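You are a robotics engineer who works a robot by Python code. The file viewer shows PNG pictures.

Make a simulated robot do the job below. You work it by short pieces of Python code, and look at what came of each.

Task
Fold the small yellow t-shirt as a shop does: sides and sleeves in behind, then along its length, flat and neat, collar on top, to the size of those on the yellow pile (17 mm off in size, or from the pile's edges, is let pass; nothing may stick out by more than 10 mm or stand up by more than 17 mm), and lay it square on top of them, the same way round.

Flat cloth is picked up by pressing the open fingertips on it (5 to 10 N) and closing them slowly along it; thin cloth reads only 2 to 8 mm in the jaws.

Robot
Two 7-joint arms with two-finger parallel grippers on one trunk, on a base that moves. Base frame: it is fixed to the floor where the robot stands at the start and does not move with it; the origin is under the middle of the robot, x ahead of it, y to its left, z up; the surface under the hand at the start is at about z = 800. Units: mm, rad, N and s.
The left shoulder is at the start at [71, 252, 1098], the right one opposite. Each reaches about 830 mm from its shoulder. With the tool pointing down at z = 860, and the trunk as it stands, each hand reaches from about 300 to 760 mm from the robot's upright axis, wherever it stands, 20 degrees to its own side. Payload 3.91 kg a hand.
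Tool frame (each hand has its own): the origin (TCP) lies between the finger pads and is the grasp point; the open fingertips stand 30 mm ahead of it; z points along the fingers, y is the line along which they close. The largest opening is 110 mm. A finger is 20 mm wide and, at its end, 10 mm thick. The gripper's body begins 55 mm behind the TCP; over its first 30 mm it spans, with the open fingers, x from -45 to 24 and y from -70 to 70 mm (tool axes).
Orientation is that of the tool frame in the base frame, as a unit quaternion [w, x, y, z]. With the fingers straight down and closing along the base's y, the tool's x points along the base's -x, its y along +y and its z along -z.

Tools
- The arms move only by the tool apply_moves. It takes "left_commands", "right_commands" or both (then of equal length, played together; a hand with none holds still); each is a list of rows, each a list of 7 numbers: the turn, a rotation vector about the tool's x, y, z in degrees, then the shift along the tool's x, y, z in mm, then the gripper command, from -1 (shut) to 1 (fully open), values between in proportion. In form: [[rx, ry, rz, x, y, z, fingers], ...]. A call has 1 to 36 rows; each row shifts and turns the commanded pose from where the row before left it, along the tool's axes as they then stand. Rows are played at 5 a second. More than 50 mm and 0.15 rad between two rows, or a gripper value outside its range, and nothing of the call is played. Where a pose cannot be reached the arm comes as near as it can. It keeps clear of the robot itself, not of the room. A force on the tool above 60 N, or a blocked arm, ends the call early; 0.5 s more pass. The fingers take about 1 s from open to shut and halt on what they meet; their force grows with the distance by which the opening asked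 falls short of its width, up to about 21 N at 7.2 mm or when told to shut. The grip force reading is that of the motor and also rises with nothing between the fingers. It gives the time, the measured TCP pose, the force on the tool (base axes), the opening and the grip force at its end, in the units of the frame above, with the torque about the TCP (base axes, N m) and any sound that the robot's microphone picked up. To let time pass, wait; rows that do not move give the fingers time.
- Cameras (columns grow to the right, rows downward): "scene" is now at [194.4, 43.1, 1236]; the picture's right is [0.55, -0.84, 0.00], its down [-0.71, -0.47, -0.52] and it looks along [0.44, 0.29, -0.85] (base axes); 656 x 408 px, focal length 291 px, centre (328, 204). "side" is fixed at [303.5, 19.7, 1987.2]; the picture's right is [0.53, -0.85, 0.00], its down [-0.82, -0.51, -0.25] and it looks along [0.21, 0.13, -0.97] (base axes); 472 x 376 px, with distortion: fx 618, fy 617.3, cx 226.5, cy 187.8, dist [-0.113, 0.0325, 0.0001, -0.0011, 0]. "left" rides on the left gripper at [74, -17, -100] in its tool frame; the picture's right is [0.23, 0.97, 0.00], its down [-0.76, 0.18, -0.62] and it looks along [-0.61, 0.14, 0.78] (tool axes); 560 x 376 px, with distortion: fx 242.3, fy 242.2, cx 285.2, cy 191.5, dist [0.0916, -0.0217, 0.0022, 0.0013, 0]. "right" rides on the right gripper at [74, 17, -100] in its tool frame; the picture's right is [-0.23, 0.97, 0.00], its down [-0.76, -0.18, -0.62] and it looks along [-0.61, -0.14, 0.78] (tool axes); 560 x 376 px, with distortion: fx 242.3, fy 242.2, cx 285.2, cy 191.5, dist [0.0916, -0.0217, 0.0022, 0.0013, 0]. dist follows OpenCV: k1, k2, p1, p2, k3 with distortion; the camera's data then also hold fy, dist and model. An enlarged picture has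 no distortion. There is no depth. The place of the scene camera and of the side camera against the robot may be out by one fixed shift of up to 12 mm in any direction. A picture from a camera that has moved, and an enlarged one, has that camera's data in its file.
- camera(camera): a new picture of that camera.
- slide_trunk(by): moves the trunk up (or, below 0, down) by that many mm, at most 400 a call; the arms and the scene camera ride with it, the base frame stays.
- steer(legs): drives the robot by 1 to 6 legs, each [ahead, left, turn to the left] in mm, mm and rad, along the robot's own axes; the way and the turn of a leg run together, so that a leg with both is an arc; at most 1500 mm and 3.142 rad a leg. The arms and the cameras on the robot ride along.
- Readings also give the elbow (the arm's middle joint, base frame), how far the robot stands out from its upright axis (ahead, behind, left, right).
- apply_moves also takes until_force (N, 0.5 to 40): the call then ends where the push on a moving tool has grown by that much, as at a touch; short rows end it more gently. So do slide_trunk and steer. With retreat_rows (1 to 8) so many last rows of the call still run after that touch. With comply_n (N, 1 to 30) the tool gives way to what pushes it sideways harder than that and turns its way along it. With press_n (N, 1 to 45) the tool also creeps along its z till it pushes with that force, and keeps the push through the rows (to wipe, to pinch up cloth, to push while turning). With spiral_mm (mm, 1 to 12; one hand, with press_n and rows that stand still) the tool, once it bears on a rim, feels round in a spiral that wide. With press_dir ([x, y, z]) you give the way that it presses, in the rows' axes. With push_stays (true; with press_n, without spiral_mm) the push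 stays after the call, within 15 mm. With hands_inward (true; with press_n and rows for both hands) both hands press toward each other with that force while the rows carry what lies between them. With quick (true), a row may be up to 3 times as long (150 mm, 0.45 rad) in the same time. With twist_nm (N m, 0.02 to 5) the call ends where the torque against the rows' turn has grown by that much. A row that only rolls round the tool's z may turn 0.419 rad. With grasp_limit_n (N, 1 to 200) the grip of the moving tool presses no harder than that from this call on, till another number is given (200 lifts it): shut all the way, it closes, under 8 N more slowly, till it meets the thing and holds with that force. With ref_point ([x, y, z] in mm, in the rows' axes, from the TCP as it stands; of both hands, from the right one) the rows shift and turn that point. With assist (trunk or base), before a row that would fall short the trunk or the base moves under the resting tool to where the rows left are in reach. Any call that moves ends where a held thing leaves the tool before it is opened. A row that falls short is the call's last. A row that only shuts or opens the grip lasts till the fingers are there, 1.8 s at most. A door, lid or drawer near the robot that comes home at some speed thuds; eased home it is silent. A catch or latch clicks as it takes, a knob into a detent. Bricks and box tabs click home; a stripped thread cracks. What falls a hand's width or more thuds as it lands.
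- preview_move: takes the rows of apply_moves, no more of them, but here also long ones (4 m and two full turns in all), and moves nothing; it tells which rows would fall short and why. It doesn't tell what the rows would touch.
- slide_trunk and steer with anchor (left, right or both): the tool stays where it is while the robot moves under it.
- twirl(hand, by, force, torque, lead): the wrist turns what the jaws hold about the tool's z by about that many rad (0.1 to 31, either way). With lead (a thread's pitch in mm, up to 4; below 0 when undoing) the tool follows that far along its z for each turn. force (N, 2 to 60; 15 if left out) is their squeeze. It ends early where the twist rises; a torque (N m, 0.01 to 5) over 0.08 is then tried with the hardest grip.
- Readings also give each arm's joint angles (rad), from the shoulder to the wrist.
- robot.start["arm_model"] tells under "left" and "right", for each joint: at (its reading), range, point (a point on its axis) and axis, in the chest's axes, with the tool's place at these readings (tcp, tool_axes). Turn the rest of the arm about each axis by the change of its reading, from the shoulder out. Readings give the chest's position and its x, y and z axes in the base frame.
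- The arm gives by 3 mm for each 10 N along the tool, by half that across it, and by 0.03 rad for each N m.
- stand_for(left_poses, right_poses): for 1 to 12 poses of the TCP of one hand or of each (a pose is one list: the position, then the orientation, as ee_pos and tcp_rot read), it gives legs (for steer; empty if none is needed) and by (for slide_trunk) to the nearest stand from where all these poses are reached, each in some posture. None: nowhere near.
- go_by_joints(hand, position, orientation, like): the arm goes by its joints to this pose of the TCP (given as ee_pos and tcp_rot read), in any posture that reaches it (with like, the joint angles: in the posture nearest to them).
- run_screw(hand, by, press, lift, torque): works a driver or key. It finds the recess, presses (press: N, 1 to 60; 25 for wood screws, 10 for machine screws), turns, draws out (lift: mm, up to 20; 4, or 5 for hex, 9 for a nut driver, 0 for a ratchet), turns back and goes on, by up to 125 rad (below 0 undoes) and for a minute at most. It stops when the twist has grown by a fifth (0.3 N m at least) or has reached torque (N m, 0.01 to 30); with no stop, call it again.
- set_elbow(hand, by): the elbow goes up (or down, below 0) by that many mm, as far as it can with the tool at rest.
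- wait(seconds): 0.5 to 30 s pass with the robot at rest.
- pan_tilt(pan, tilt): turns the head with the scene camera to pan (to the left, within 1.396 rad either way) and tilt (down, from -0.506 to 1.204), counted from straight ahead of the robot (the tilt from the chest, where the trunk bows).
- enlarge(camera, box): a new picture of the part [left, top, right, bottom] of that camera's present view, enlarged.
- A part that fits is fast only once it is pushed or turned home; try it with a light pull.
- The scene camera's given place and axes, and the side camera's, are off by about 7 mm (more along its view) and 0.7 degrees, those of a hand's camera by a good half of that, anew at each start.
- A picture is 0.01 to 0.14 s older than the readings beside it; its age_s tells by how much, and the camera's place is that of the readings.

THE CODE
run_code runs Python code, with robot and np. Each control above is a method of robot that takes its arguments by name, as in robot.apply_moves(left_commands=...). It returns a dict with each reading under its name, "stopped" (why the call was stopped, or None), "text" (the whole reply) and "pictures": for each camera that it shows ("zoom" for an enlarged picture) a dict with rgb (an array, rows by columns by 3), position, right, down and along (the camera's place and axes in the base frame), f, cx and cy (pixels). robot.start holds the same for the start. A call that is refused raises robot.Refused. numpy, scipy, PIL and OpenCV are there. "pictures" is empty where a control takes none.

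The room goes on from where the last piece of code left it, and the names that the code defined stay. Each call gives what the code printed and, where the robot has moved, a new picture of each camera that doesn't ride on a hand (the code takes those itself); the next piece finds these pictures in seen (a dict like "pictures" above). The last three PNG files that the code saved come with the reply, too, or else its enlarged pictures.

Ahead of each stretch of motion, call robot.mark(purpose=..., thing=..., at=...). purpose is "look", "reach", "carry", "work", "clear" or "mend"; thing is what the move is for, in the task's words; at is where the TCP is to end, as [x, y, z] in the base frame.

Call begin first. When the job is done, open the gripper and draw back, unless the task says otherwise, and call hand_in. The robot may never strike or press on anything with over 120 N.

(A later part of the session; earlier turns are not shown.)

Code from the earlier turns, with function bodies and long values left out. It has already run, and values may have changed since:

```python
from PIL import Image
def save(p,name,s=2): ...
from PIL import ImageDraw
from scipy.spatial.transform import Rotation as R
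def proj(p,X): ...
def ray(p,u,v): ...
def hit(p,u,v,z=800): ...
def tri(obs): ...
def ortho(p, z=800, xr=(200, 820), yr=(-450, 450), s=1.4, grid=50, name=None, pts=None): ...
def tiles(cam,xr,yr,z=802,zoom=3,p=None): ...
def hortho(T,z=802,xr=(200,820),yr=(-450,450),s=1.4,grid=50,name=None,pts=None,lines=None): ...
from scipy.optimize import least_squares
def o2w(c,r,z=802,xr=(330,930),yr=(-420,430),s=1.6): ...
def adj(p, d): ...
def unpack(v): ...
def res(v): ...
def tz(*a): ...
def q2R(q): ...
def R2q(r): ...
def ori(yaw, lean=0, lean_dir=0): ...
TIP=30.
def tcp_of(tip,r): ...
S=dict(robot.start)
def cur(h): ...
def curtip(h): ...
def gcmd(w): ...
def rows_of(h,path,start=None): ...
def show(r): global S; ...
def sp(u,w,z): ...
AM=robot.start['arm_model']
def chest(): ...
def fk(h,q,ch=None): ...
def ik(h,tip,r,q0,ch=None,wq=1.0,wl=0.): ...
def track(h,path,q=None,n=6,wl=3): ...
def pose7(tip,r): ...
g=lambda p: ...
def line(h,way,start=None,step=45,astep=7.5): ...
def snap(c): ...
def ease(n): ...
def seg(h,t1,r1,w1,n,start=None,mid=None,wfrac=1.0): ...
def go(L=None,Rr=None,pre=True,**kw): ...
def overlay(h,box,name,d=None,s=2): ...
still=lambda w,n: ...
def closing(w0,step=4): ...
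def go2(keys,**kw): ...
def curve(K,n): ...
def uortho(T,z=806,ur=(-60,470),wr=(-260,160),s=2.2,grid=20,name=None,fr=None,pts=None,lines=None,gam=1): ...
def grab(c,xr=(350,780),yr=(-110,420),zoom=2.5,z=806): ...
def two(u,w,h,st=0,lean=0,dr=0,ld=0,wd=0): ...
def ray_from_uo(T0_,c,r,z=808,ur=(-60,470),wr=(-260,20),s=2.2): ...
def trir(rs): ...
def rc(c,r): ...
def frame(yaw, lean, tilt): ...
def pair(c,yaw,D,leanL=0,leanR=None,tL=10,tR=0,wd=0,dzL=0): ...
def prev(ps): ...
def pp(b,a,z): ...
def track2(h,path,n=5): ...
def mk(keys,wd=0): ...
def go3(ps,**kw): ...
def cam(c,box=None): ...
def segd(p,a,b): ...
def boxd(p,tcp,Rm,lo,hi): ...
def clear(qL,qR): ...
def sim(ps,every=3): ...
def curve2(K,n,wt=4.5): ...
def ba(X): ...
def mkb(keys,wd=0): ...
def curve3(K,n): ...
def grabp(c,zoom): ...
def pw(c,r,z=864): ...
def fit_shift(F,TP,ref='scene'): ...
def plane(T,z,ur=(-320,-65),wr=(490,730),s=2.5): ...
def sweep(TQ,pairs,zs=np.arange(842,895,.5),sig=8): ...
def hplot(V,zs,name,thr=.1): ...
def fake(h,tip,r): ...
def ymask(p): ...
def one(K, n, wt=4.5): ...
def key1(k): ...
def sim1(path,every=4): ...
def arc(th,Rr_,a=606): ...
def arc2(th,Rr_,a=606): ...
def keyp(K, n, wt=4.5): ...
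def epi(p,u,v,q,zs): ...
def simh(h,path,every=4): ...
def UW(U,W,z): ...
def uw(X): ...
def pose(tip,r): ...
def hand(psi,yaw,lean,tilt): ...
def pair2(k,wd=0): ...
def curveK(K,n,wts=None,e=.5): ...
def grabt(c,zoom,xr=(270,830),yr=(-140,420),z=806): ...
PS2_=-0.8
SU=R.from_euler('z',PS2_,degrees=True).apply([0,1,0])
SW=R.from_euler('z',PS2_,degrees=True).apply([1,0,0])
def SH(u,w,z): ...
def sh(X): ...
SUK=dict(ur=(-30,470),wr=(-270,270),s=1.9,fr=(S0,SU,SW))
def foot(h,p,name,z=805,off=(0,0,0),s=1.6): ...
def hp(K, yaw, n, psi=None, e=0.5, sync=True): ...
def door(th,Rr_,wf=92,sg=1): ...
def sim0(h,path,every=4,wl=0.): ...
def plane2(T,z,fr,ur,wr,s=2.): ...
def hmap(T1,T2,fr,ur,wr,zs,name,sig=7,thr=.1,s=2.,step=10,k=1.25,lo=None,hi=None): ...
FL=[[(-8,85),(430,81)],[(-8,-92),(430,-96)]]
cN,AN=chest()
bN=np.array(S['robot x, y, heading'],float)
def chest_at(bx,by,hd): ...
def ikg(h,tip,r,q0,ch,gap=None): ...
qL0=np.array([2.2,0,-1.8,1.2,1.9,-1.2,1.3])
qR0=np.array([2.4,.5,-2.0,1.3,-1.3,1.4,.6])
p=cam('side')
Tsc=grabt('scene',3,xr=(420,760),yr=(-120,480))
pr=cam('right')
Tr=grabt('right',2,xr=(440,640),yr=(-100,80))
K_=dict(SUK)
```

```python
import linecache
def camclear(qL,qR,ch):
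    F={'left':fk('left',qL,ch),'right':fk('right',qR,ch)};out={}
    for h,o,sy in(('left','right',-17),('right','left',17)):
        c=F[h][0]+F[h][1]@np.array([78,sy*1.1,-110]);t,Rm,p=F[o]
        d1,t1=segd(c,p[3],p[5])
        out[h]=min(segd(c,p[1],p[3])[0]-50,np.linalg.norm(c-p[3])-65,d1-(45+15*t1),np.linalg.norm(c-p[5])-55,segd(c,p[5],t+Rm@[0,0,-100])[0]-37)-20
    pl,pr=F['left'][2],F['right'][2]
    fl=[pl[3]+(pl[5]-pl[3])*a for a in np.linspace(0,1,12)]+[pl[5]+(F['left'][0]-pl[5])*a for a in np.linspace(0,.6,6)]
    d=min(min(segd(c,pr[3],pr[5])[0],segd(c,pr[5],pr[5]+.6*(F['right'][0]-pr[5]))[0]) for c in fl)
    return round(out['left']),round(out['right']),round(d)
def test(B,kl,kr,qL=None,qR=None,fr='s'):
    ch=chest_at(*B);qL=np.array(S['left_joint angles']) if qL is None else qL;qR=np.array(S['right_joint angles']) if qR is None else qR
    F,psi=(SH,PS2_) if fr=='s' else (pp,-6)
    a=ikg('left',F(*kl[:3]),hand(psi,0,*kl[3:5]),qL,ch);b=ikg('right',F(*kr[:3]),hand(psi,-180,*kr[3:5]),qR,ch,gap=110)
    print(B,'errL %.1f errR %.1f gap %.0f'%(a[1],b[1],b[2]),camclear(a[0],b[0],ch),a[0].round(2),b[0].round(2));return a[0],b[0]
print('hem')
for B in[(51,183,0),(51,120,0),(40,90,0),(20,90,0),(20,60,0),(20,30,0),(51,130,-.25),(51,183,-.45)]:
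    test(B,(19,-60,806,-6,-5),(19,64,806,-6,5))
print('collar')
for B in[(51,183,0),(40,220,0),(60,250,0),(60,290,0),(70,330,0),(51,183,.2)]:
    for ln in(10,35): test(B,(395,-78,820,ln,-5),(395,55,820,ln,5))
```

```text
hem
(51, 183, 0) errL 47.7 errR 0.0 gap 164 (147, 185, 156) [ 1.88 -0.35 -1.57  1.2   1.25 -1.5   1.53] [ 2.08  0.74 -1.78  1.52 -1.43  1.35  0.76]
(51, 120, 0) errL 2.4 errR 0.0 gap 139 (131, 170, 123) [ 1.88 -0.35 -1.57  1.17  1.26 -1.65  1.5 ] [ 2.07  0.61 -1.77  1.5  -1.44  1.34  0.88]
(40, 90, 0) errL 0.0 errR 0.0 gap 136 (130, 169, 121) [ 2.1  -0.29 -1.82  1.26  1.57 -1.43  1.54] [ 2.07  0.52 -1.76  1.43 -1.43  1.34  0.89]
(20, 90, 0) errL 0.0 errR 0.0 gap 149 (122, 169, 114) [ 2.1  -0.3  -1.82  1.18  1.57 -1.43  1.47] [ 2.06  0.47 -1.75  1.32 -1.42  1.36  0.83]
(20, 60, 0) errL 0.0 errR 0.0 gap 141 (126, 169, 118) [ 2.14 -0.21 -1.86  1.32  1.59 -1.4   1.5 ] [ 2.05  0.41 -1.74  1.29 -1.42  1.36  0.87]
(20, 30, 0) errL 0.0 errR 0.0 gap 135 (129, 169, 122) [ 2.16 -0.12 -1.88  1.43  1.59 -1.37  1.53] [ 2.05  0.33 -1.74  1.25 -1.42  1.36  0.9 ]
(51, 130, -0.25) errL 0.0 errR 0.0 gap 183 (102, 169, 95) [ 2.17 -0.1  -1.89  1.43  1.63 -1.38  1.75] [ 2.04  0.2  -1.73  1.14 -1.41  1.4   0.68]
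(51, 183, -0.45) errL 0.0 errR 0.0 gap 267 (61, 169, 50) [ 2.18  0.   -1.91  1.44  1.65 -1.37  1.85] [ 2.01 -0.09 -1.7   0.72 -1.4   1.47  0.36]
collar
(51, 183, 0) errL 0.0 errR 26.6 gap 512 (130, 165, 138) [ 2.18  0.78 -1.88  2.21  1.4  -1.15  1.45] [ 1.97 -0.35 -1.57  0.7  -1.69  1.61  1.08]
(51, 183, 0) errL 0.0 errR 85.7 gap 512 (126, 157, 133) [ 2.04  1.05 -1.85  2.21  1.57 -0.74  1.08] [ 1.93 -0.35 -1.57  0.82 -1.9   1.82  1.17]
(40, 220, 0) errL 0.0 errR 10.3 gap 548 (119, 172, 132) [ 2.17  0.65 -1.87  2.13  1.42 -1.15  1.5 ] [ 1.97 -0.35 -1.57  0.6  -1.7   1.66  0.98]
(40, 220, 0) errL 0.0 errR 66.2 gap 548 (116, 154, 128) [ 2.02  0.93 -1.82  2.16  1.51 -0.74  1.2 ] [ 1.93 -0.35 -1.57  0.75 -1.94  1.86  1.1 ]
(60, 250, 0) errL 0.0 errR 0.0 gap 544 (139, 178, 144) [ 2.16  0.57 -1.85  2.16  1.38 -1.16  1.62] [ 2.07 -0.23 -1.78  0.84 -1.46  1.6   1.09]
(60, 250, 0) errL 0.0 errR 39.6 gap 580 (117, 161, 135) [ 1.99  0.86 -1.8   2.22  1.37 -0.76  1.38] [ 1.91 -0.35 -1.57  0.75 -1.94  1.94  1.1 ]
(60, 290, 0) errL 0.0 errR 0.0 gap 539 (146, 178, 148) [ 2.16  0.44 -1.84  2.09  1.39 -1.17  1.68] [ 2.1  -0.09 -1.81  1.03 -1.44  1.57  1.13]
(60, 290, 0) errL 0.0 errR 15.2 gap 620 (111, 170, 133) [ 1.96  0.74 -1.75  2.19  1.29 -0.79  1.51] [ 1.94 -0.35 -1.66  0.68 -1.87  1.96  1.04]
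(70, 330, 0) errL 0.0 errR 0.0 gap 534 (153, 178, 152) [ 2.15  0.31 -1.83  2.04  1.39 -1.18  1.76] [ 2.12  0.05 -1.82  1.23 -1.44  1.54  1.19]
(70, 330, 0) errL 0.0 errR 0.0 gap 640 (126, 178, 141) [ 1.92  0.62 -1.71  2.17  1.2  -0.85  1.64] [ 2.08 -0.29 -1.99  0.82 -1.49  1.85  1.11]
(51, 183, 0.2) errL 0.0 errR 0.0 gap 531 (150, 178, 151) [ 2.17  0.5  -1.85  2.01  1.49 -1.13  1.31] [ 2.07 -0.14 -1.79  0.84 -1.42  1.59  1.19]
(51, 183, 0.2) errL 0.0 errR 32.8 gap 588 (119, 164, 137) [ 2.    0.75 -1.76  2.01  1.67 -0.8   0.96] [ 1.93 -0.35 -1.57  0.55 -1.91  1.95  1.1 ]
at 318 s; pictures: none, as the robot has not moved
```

```python
for B in [(60,85,0),(50,85,0),(55,95,0)]:
    ch=chest_at(*B);q=np.array(S['right_joint angles'])
    for tip,r_ in[(curtip('right'),cur('right')[1]),(SH(19,64,806),hand(PS2_,-180,-6,5)),(SH(110,62,925),hand(PS2_,-180,5,5))]:
        q,e=ik('right',tip,r_,q,ch,wl=.5);el=fk('right',q,ch)[2][3];print(B,e.round(1),el.round(0),round(el[1]+397+.088*el[0]),q.round(2))
    test(B,(19,-60,806,-6,-5),(19,64,806,-6,5))
    test((B[0],B[1]+235,0),(400,-70,825,30,-5),(400,55,825,30,5))
print(S['right_elbow'],S['left_elbow'])
```

```text
(60, 85, 0) 0.0 [ 420. -326. 1133.] 108 [ 2.23  0.6  -1.79  2.   -1.52  1.4   1.4 ]
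(60, 85, 0) 0.0 [ 430. -311. 1086.] 124 [ 2.07  0.55 -1.76  1.53 -1.45  1.33  0.96]
(60, 85, 0) 0.0 [ 457. -205. 1158.] 233 [ 2.29  0.21 -1.73  1.34 -1.32  1.62  1.12]
(60, 85, 0) errL 0.0 errR 0.0 gap 124 (138, 169, 129) [ 2.12 -0.27 -1.83  1.36  1.57 -1.43  1.61] [ 2.07  0.55 -1.76  1.53 -1.44  1.33  0.96]
(60, 320, 0) errL 0.0 errR 0.0 gap 631 (116, 170, 131) [ 2.01  0.6  -1.75  2.12  1.3  -0.89  1.59] [ 2.08 -0.29 -1.94  0.77 -1.49  1.81  1.07]
(50, 85, 0) 0.0 [ 412. -324. 1133.] 110 [ 2.23  0.59 -1.79  1.96 -1.51  1.4   1.37]
(50, 85, 0) 0.0 [ 423. -305. 1085.] 129 [ 2.07  0.53 -1.76  1.48 -1.44  1.34  0.93]
(50, 85, 0) 0.0 [ 447. -199. 1157.] 238 [ 2.28  0.2  -1.73  1.28 -1.32  1.62  1.08]
(50, 85, 0) errL 0.0 errR 0.0 gap 129 (135, 169, 125) [ 2.12 -0.27 -1.83  1.32  1.57 -1.43  1.58] [ 2.07  0.53 -1.76  1.48 -1.44  1.34  0.93]
(50, 320, 0) errL 0.0 errR 0.0 gap 639 (106, 170, 125) [ 2.02  0.6  -1.76  2.09  1.33 -0.88  1.55] [ 2.06 -0.32 -1.93  0.67 -1.52  1.82  1.01]
(55, 95, 0) 0.0 [ 411. -323. 1133.] 110 [ 2.24  0.62 -1.79  1.99 -1.52  1.4   1.37]
(55, 95, 0) 0.0 [ 423. -305. 1086.] 129 [ 2.07  0.56 -1.76  1.51 -1.44  1.33  0.93]
(55, 95, 0) 0.0 [ 451. -201. 1158.] 236 [ 2.29  0.23 -1.74  1.33 -1.32  1.62  1.1 ]
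(55, 95, 0) errL 0.0 errR 0.0 gap 129 (135, 169, 126) [ 2.1  -0.3  -1.82  1.29  1.56 -1.44  1.58] [ 2.07  0.56 -1.76  1.51 -1.44  1.33  0.93]
(55, 330, 0) errL 0.0 errR 0.0 gap 633 (115, 170, 131) [ 2.01  0.57 -1.75  2.09  1.31 -0.89  1.59] [ 2.09 -0.27 -1.94  0.78 -1.49  1.81  1.06]
[356.9, -301.0, 1129.9] [437.8, 520.8, 1159.0]
at 318 s; pictures: none, as the robot has not moved
```

```python
robot.mark(purpose='reach',thing='small yellow t-shirt: both hem corners',at=[float(x) for x in tcp_of(SH(19,-60,832),hand(PS2_,0,-6,-5))])
r=show(robot.steer(legs=[[9,-98,0]],anchor='right'));print(S['robot x, y, heading'])
l0,r0=sh(curtip('left')),sh(curtip('right'));print(l0,r0)
def lt(h):
    z=-cur(h)[1].apply([0,0,1]);return np.degrees(np.arcsin(z@SU)).round(1),np.degrees(np.arcsin(z@SW)).round(1)
print(lt('left'),lt('right'))
Lp=hp([(*l0,*lt('left'),40),(178,-38,882,0,-3,40),(95,-62,874,-3,-5,40),(32,-62,856,-6,-5,40),(19,-60,832,-6,-5,40)],0,18)
Rp=hp([(*r0,*lt('right'),26),(33,28,868,-1,3,32),(26,62,864,-3,5,38),(21,66,850,-6,5,40),(19,65,832,-6,5,40)],-180,18)
sim(list(zip(Lp,Rp)),2)
```

```text
t 320.3 stopped None
left tip [577.9 147.7 880.1] F [-0.1, 0.1, -0.2] w 39.7 gf 0.1 q [2.309, 0.33, -1.847, 1.614, 1.765, -1.358, 1.215] elbow [448.0, 423.0, 1159.1]
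right tip [505.7 -34.4 861.5] F [-0.2, -0.4, 0.0] w 26.2 gf 0.0 q [2.239, 0.602, -1.791, 2.004, -1.517, 1.396, 1.403] elbow [420.9, -326.1, 1133.1]
[59.9, 92.2, 0.01]
[220.6  36.  880.1] [ 37.5 -33.6 861.5]
(np.float64(-0.0), np.float64(-0.3)) (np.float64(0.0), np.float64(0.1))
1 [550. 140. 881.] [527. -36. 865.] camL,camR,wall,elbow 73 106 112 [ 424. -322. 1132.] err 0.0 0.0 qR [ 2.23  0.59 -1.78  1.91 -1.49  1.41  1.32]
3 [519. 122. 882.] [552. -38. 867.] camL,camR,wall,elbow 102 125 119 [ 428. -316. 1129.] err 0.0 0.0 qR [ 2.22  0.56 -1.77  1.8  -1.45  1.43  1.23]
5 [497.  94. 882.] [576. -41. 868.] camL,camR,wall,elbow 138 150 126 [ 431. -309. 1126.] err 0.0 0.0 qR [ 2.21  0.54 -1.76  1.68 -1.42  1.44  1.13]
7 [481.  46. 877.] [596. -45. 866.] camL,camR,wall,elbow 160 173 132 [ 435. -303. 1121.] err 0.0 0.0 qR [ 2.19  0.52 -1.75  1.57 -1.39  1.45  1.04]
9 [478.   3. 870.] [603. -49. 861.] camL,camR,wall,elbow 154 167 129 [ 434. -306. 1117.] err 0.0 0.0 qR [ 2.18  0.53 -1.74  1.55 -1.39  1.43  1.  ]
11 [477. -33. 860.] [605. -52. 853.] camL,camR,wall,elbow 141 164 123 [ 431. -312. 1110.] err 0.0 0.0 qR [ 2.15  0.55 -1.74  1.55 -1.39  1.4   0.98]
13 [477. -46. 849.] [605. -53. 845.] camL,camR,wall,elbow 137 163 122 [ 431. -313. 1106.] err 0.0 0.0 qR [ 2.14  0.56 -1.74  1.54 -1.4   1.39  0.97]
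15 [478. -51. 840.] [605. -54. 838.] camL,camR,wall,elbow 136 162 121 [ 431. -313. 1102.] err 0.0 0.0 qR [ 2.13  0.56 -1.74  1.54 -1.41  1.38  0.97]
17 [479. -53. 832.] [604. -54. 832.] camL,camR,wall,elbow 136 161 121 [ 430. -314. 1099.] err 0.0 0.0 qR [ 2.12  0.56 -1.75  1.54 -1.41  1.37  0.97]
at 320 s; pictures: scene, side
```

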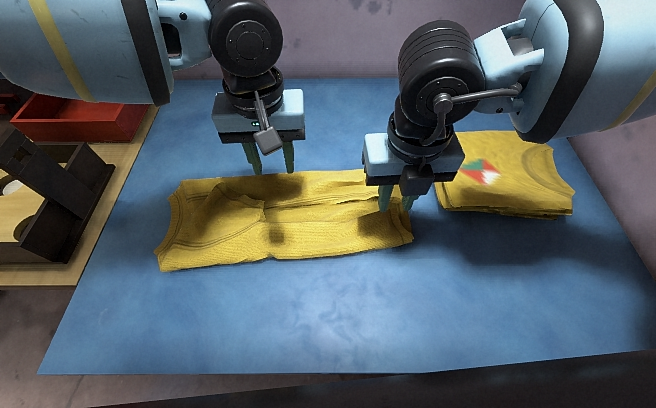

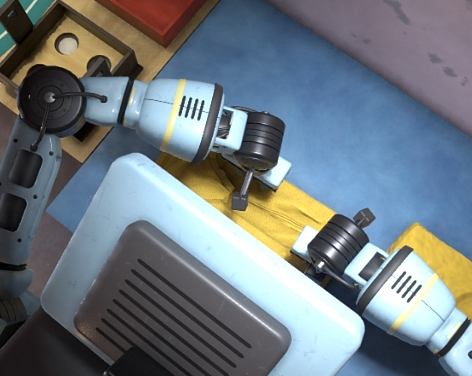

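```python
r=go(Lp,Rp)
PL=cam('left',[130,30,440,240]);foot('left',PL,'a.png',z=806)
PR=cam('right',[130,30,440,240]);foot('right',PR,'b.png',z=806)
K_=dict(SUK);K_.update(ur=(-40,140),wr=(-120,120),s=3)
A_=uortho([cam('left')],z=808,name='c1.png',grid=10,gam=.6,**K_);B_=uortho([cam('right')],z=808,name='c2.png',grid=10,gam=.6,**K_)
I=Image.new('RGB',(1080,720));I.paste(Image.open('c1.png'),(0,0));I.paste(Image.open('c2.png'),(540,0))
Image.open('a.png').save('a.png');Image.open('b.png').save('b.png');I.save('c.png')
```

```text
t 324.7 stopped None
left tip [478.4 -51.4 832.1] F [-0.1, 0.0, 0.0] w 39.7 gf 0.1 q [2.103, -0.25, -1.721, 1.381, 1.527, -1.527, 1.609] elbow [446.2, 232.1, 1094.1]
right tip [604.1 -53.2 832.5] F [-0.2, 0.5, 0.1] w 40.2 gf 0.1 q [2.124, 0.559, -1.749, 1.546, -1.41, 1.367, 0.969] elbow [430.0, -313.1, 1098.8]
at 325 s; pictures: scene, side, a.png, b.png, c.png
```

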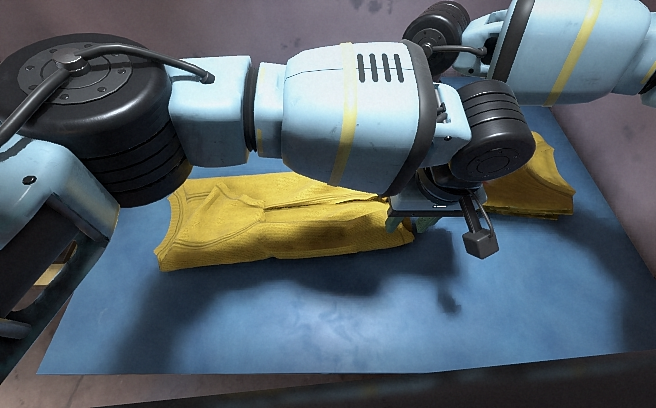

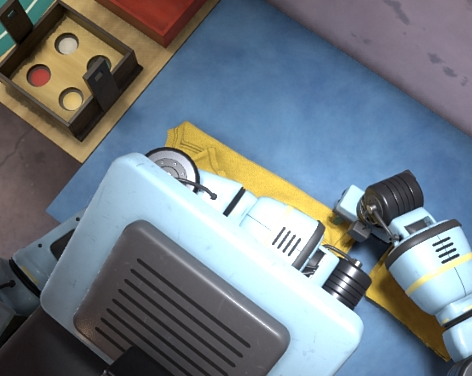

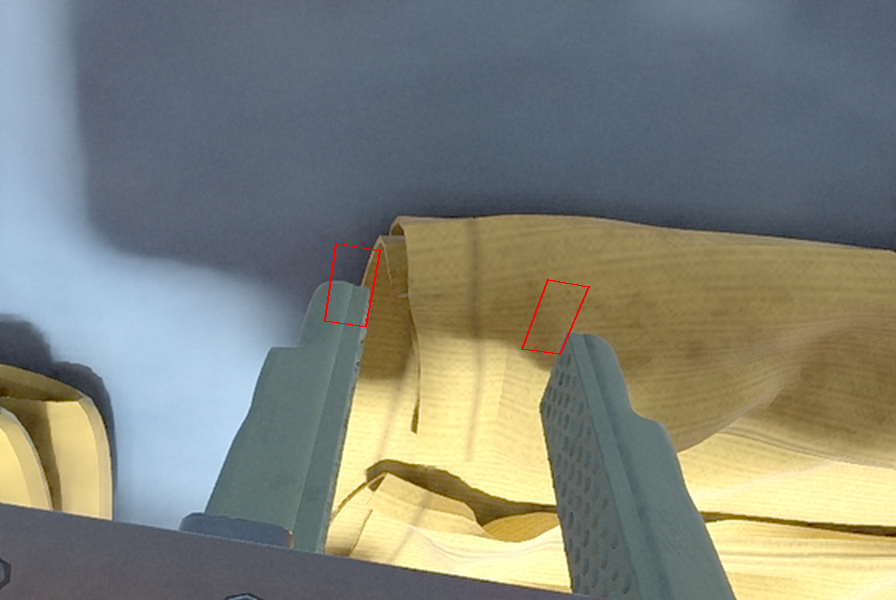

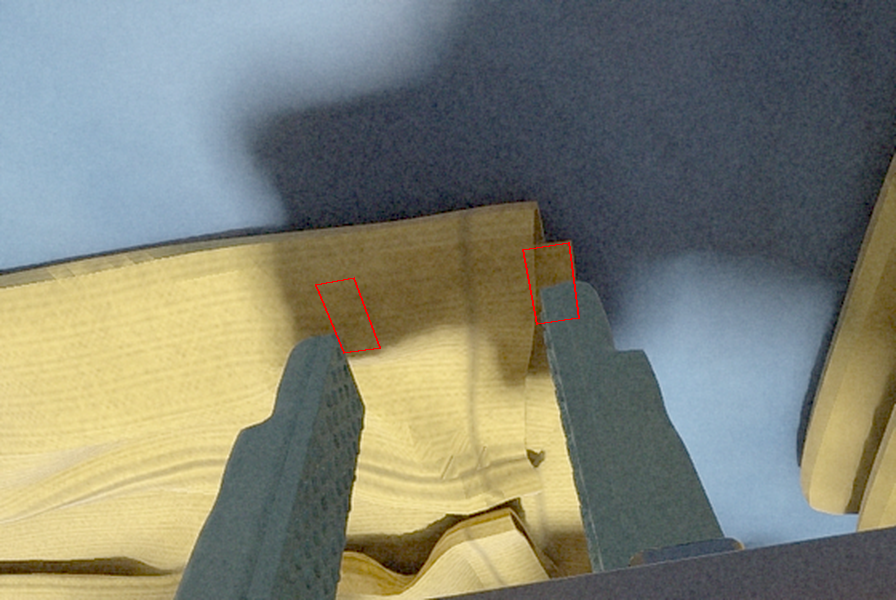

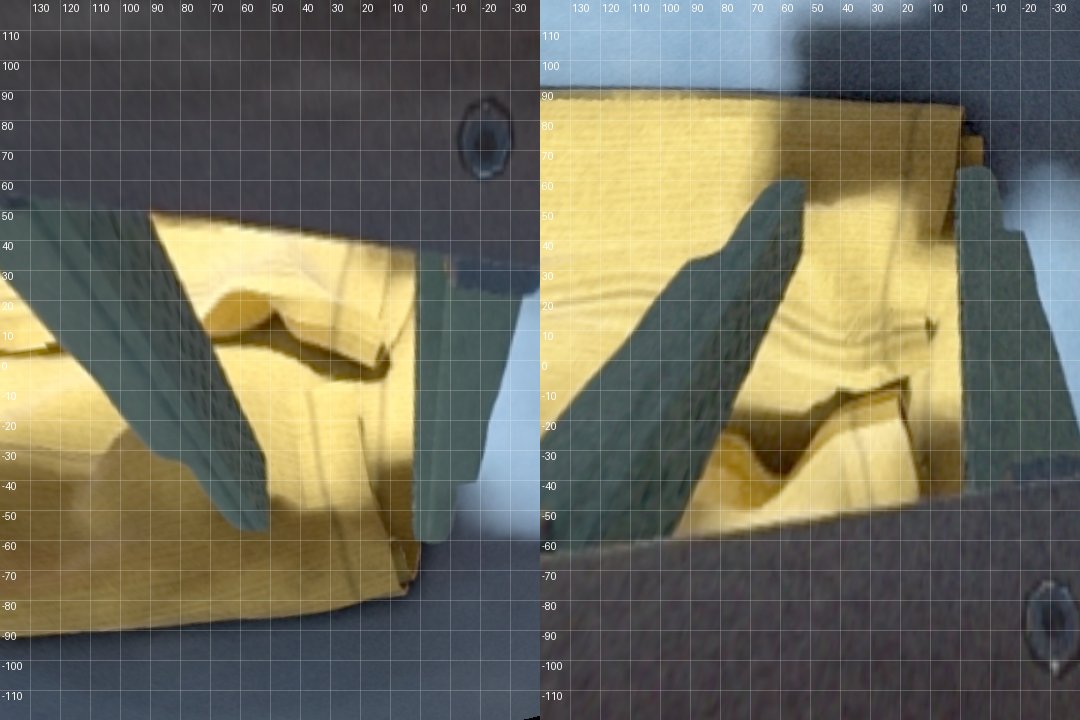

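```python
l0,r0=sh(curtip('left')),sh(curtip('right'))
Lp=hp([(*l0,-6,-5,40),(18.5,-60.5,816,-6,-5,40)],0,3);Rp=hp([(*r0,-6,5,40),(15,65.5,816,-6,5,40)],-180,3)
robot.mark(purpose='work',thing='small yellow t-shirt: pinch both hem corners',at=[float(x) for x in tcp_of(SH(19,-60,806),Lp[-1][1])])
r=go(Lp,Rp,pre=False)
r=show(robot.apply_moves(left_commands=still(40,8),right_commands=still(40,8),press_n=7))
print(sh(curtip('left')),sh(curtip('right')))
PL0=cam('left',[150,50,420,230]);PR0=cam('right',[150,50,420,230])
I=Image.new('RGB',(1120,376));I.paste(Image.fromarray(g(PL0)).resize((560,376)),(0,0));I.paste(Image.fromarray(g(PR0)).resize((560,376)),(560,0));I.save('a.png')
```

```text
t 325.8 stopped None
left tip [478.8 -52.8 815.7] F [0.5, -0.1, 0.3] w 39.7 gf 0.0 q [2.075, -0.262, -1.745, 1.363, 1.503, -1.511, 1.616] elbow [444.0, 228.1, 1085.1]
right tip [604.8 -58.5 815.9] F [-0.2, 0.4, -0.1] w 40.2 gf 0.0 q [2.096, 0.565, -1.759, 1.539, -1.431, 1.344, 0.963] elbow [429.0, -315.0, 1090.9]
t 327.6 stopped None
left tip [479.9 -52.2 806.9] F [0.0, 1.6, 7.7] w 39.4 gf 0.0 q [2.058, -0.258, -1.756, 1.358, 1.485, -1.497, 1.613] elbow [444.0, 228.8, 1078.8]
right tip [603.5 -57.1 806.4] F [-0.5, 0.3, 6.3] w 40.0 gf 0.0 q [2.08, 0.56, -1.766, 1.536, -1.447, 1.33, 0.967] elbow [430.0, -313.0, 1085.9]
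[ 19.3 -59.2 806.9] [ 16.1  64.4 806.4]
at 328 s; pictures: scene, side, a.png
```

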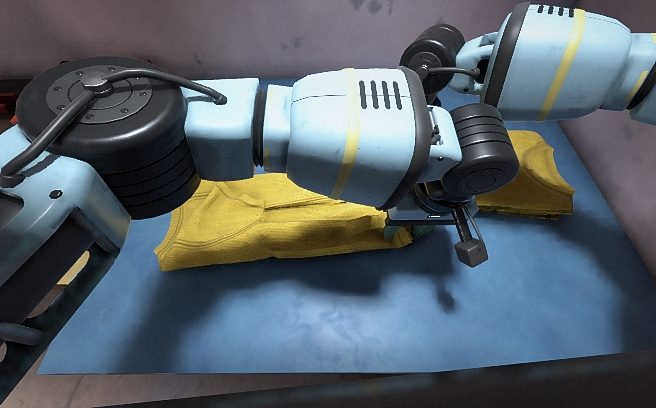

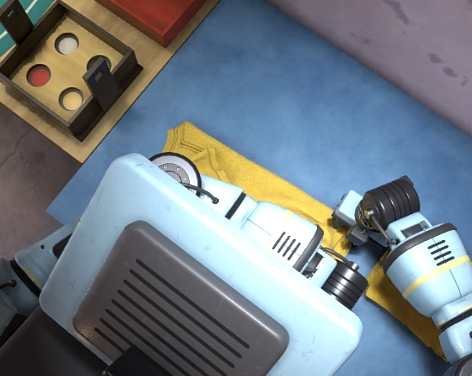

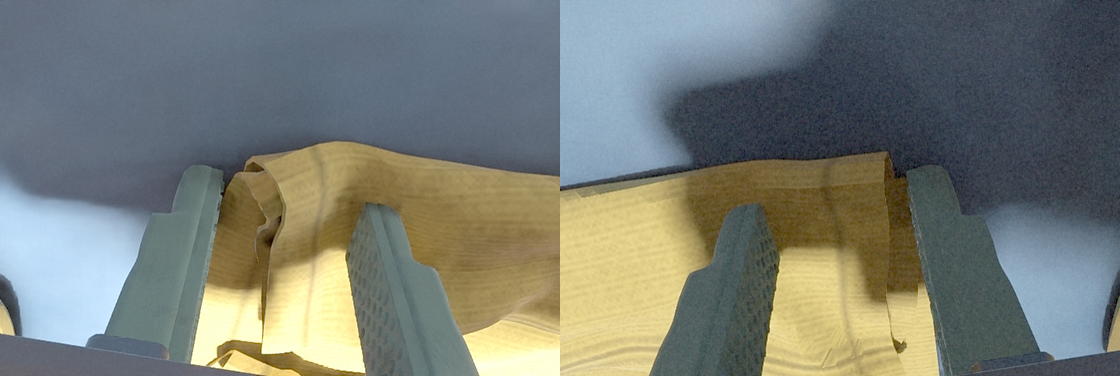

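```python
r=show(robot.apply_moves(left_commands=closing(40,4),right_commands=closing(40,4),press_n=7))
print(sh(curtip('left')),sh(curtip('right')))
PL=cam('left',[180,70,390,210]);save(g(PL),'a.png',1.6)
PR=cam('right',[180,70,390,210]);save(g(PR),'b.png',1.6)
PS=cam('scene',[330,170,480,270]);save(g(PS),'c.png',1.4)
```

```text
t 335.6 stopped None
left tip [480.1 -51.8 806.8] F [0.4, 0.5, 7.3] w 7.0 gf 8.6 q [2.056, -0.26, -1.756, 1.36, 1.48, -1.501, 1.616] elbow [444.0, 228.8, 1078.8]
right tip [603.5 -56.1 805.2] F [-0.6, 1.5, 6.1] w 4.6 gf 21.2 q [2.073, 0.562, -1.761, 1.538, -1.45, 1.325, 0.96] elbow [428.9, -314.0, 1083.9]
[ 19.7 -59.  806.8] [ 17.2  64.4 805.2]
at 336 s; pictures: scene, side, a.png, b.png, c.png
```

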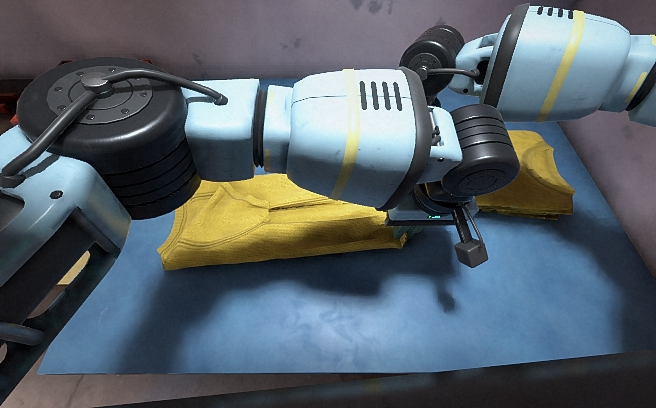

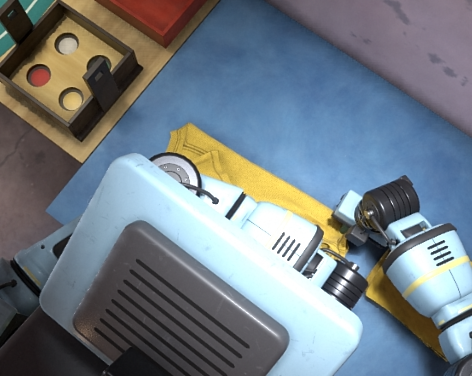

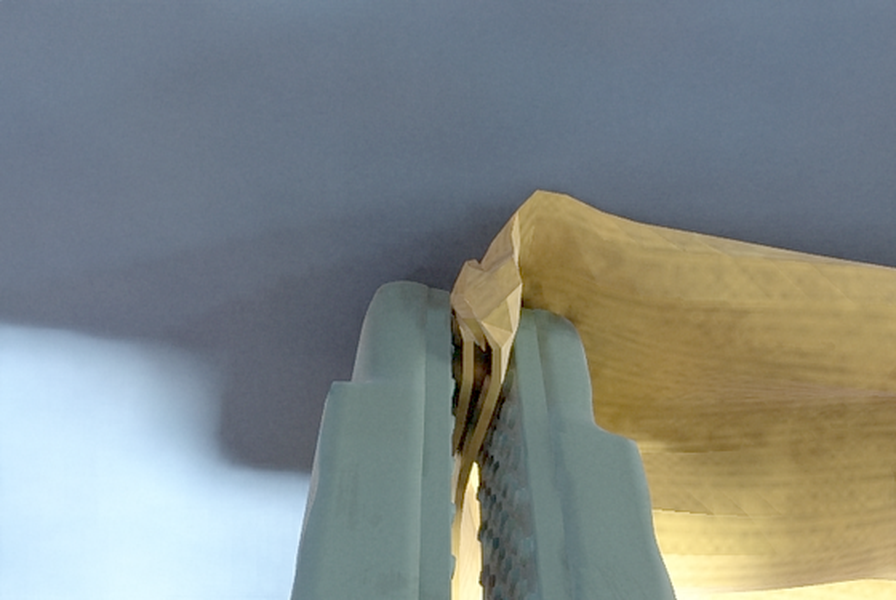

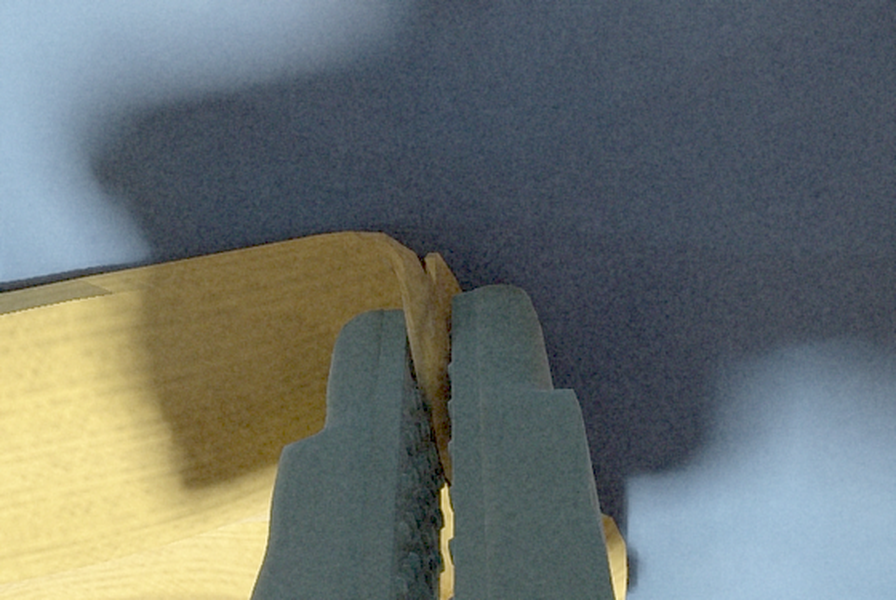

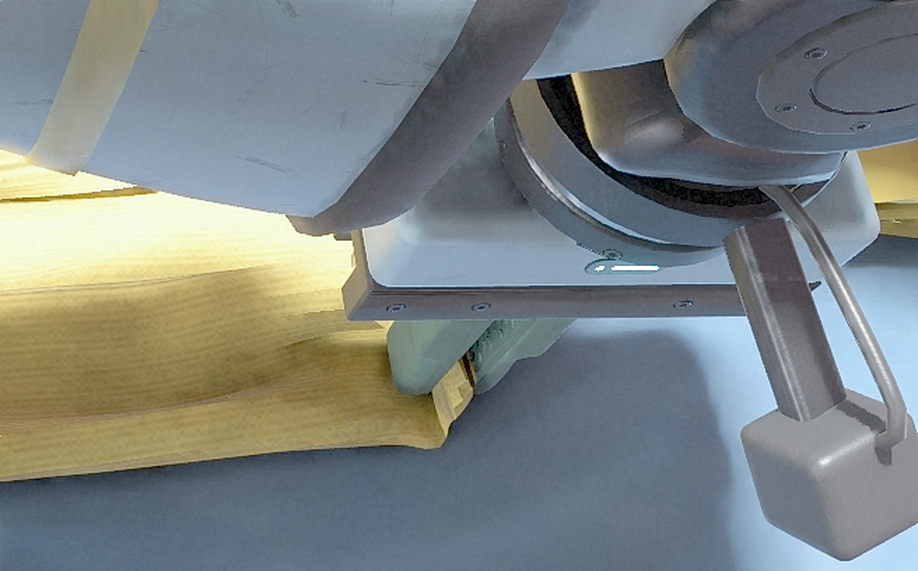

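```python
Tc=grabt('scene',3,xr=(420,660),yr=(100,400))
K_=dict(SUK);K_.update(ur=(150,460),wr=(-130,120),s=3)
uortho(Tc,z=812,name='a.png',lines=FL,grid=10,gam=.7,**K_);
# scale along the finger drawn in the hand pictures
def ruler(h,name,box=[150,70,420,280]):
    p=cam(h,box);t=curtip(h);rr=cur(h)[1];I=Image.fromarray(g(p)).resize((840,564),Image.LANCZOS);D=ImageDraw.Draw(I);s=840/p['rgb'].shape[1]
    for d in(0,10,20,30,40):
        P_=np.array([t+rr.apply([10,y,-d]) for y in(-14,14)]);uv=proj(p,P_)*s;D.line([tuple(q) for q in uv],fill=(255,0,0));D.text(tuple(uv[1]),str(d),fill=(255,0,0))
    I.save(name)
ruler('left','b.png');ruler('right','c.png')
```

```text
at 336 s; pictures: a.png, b.png, c.png
```

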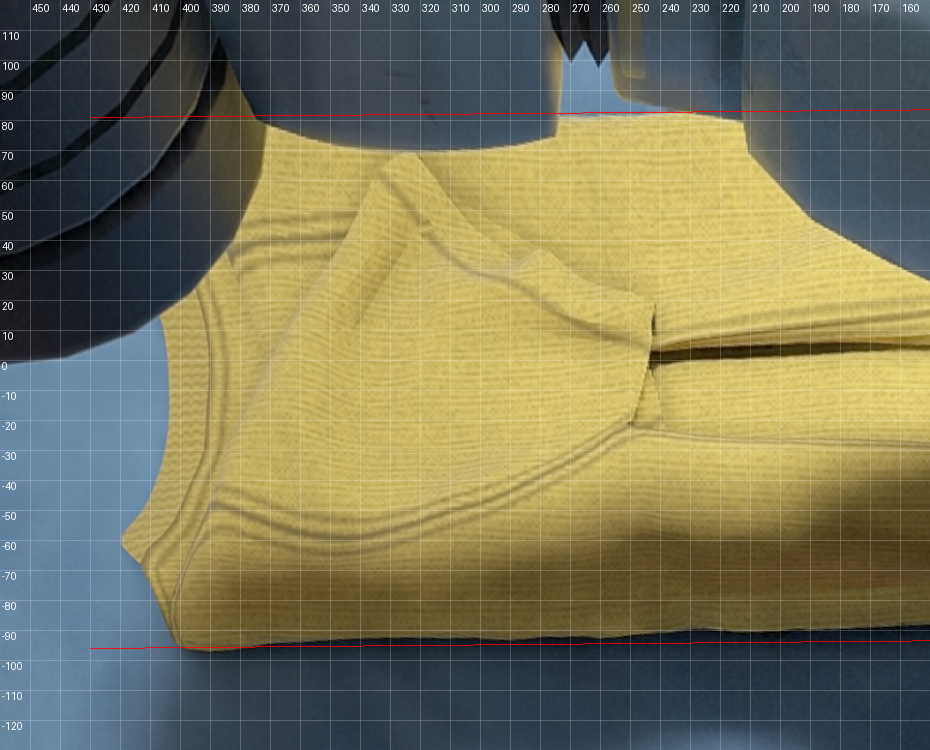

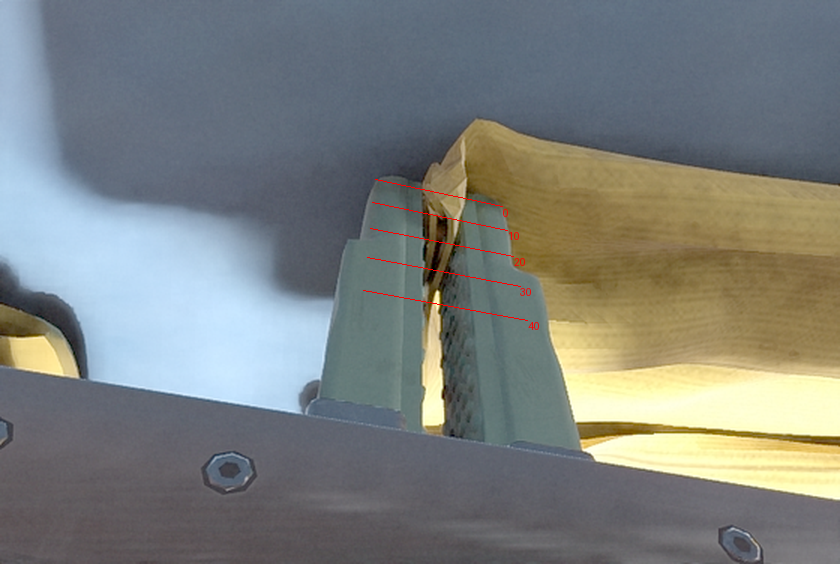

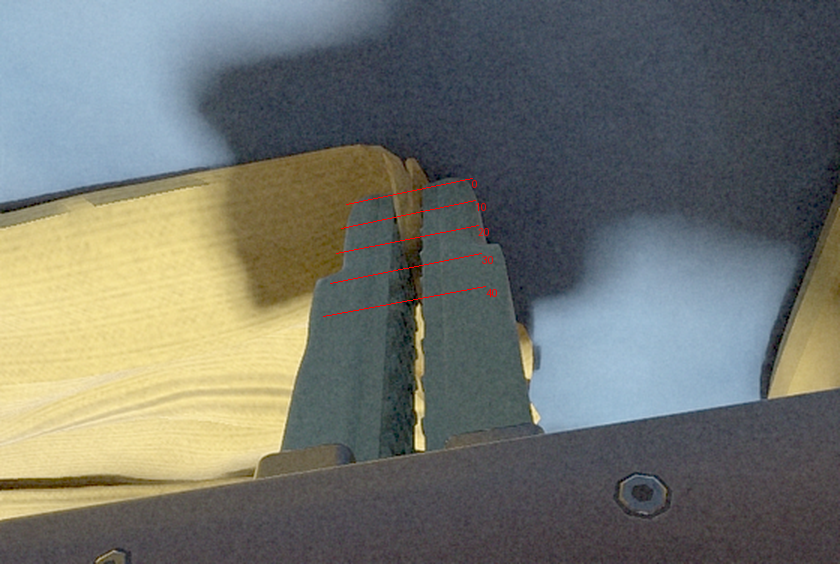

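```python
l0,r0=sh(curtip('left')),sh(curtip('right'))
Lp=hp([(*l0,-6,-5,0),(28,-59.5,838,-6,-5,0),(56,-60,882,-3,-5,0),(102,-61,916,3,-5,0)],0,13)
Rp=hp([(*r0,-6,5,0),(25.5,64,837,-6,5,0),(53.5,63.5,882,-3,5,0),(99.5,62.5,916,3,5,0)],-180,13)
robot.mark(purpose='work',thing='small yellow t-shirt: fold the hem half over along its length',at=[float(x) for x in tcp_of(SH(374,-70,826),hand(PS2_,0,30,-5))])
r=go(Lp,Rp)
PL=cam('left');save(g(PL),'a.png',1.6)
PR=cam('right');save(g(PR),'b.png',1.6)
PS=cam('scene',[140,130,480,340]);save(g(PS),'c.png',1.4)
```

```text
t 338.7 stopped None
left tip [479.6  30.7 912.3] F [0.5, -0.1, 0.4] w 6.2 gf 6.9 q [2.175, 0.112, -1.553, 1.784, 1.571, -1.539, 1.658] elbow [463.0, 349.9, 1126.0]
right tip [603.2  26.2 913. ] F [-0.6, 0.1, 0.4] w 4.3 gf 21.6 q [2.25, 0.271, -1.705, 1.379, -1.346, 1.599, 1.115] elbow [457.0, -222.0, 1145.9]
at 339 s; pictures: scene, side, a.png, b.png, c.png
```

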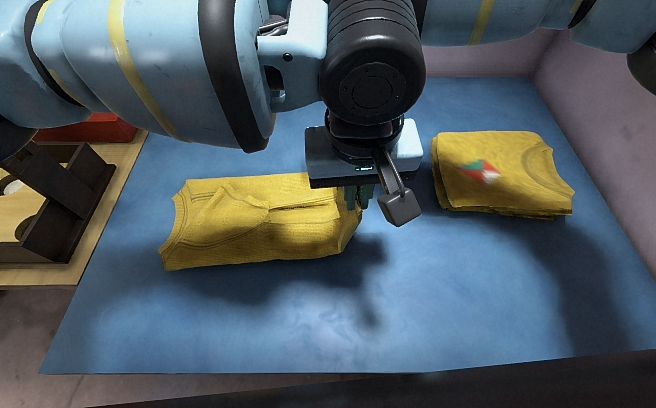

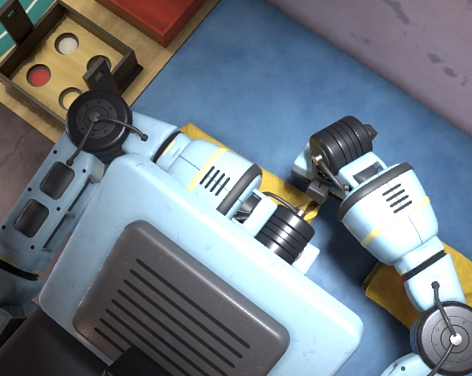

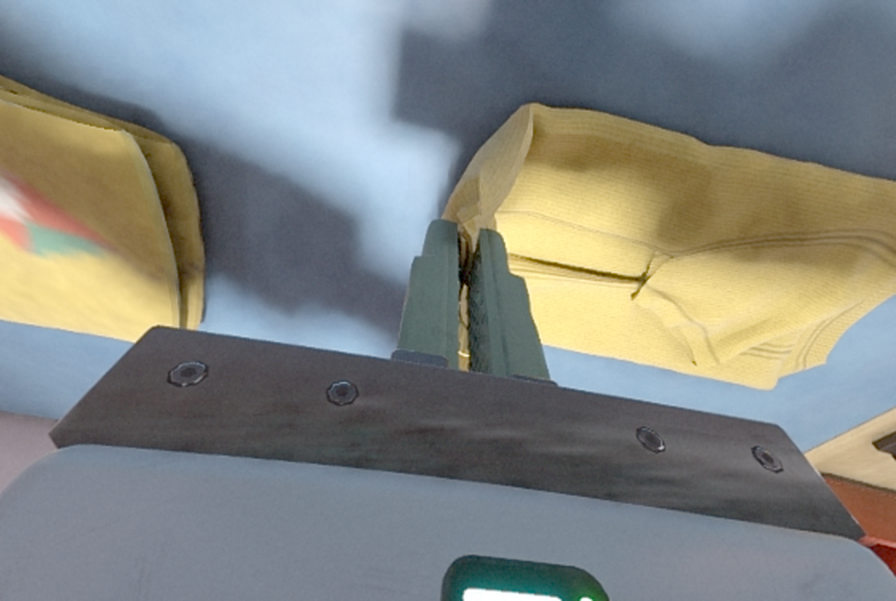

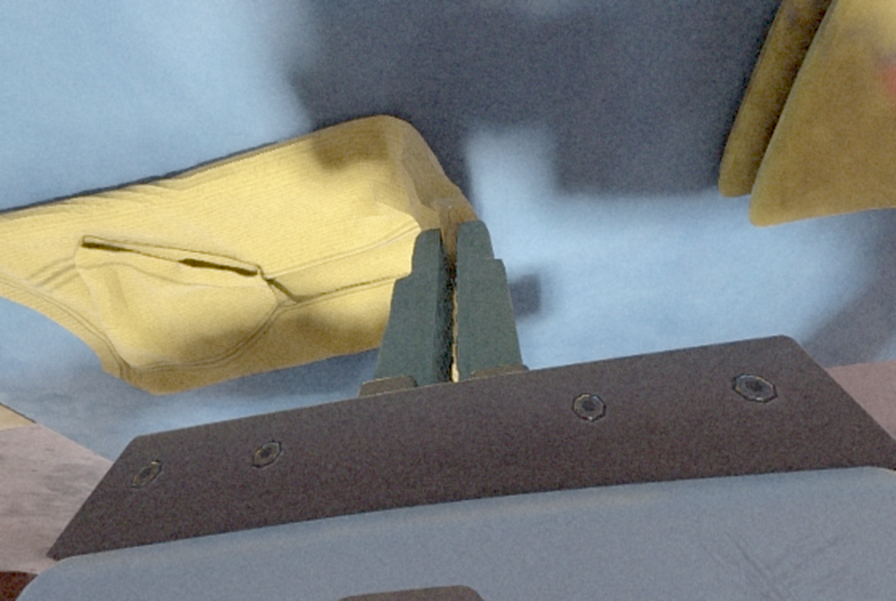

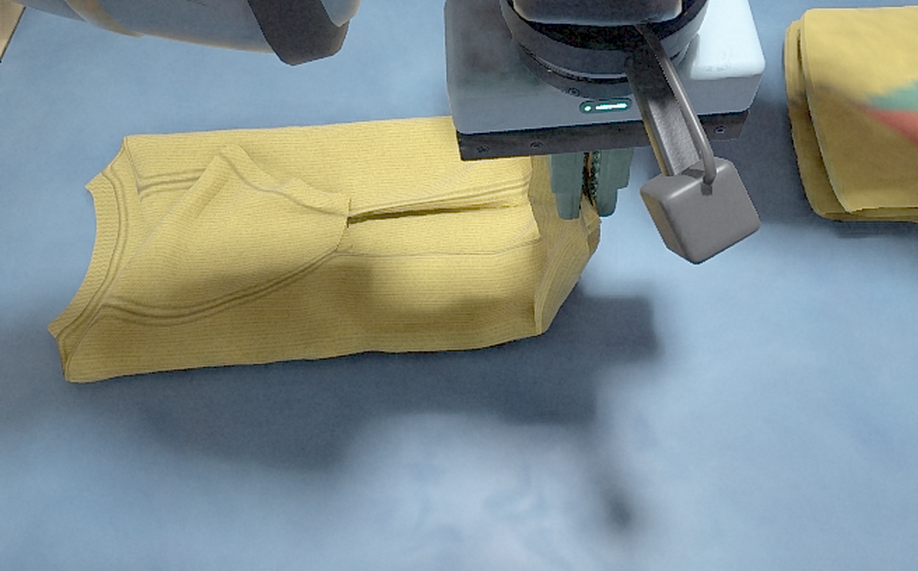

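```python
r=show(robot.steer(legs=[[0,212,0]]));print(S['robot x, y, heading'],sh(curtip('left')),sh(curtip('right')))
PL=cam('left');save(g(PL),'a.png',1.6)
PR=cam('right');save(g(PR),'b.png',1.6)
Tc=grabt('scene',3,xr=(420,660),yr=(60,400))
K2=dict(SUK);K2.update(ur=(150,460),wr=(-130,120),s=3)
uortho(Tc,z=812,name='c.png',lines=FL,grid=10,gam=.7,**K2);
```

```text
t 341.3 stopped None
left tip [479.3 240.3 912. ] F [0.2, -0.4, -0.2] w 6.2 gf 7.8 q [2.175, 0.11, -1.553, 1.782, 1.571, -1.539, 1.658] elbow [462.1, 560.0, 1125.9]
right tip [602.7 235.3 912.5] F [-0.5, 0.1, 0.6] w 4.3 gf 20.5 q [2.25, 0.269, -1.707, 1.377, -1.346, 1.6, 1.115] elbow [456.1, -10.9, 1146.0]
[56.7, 301.2, 0.006] [311.8 -63.9 912. ] [308.5  59.5 912.5]
at 341 s; pictures: scene, side, a.png, b.png, c.png
```

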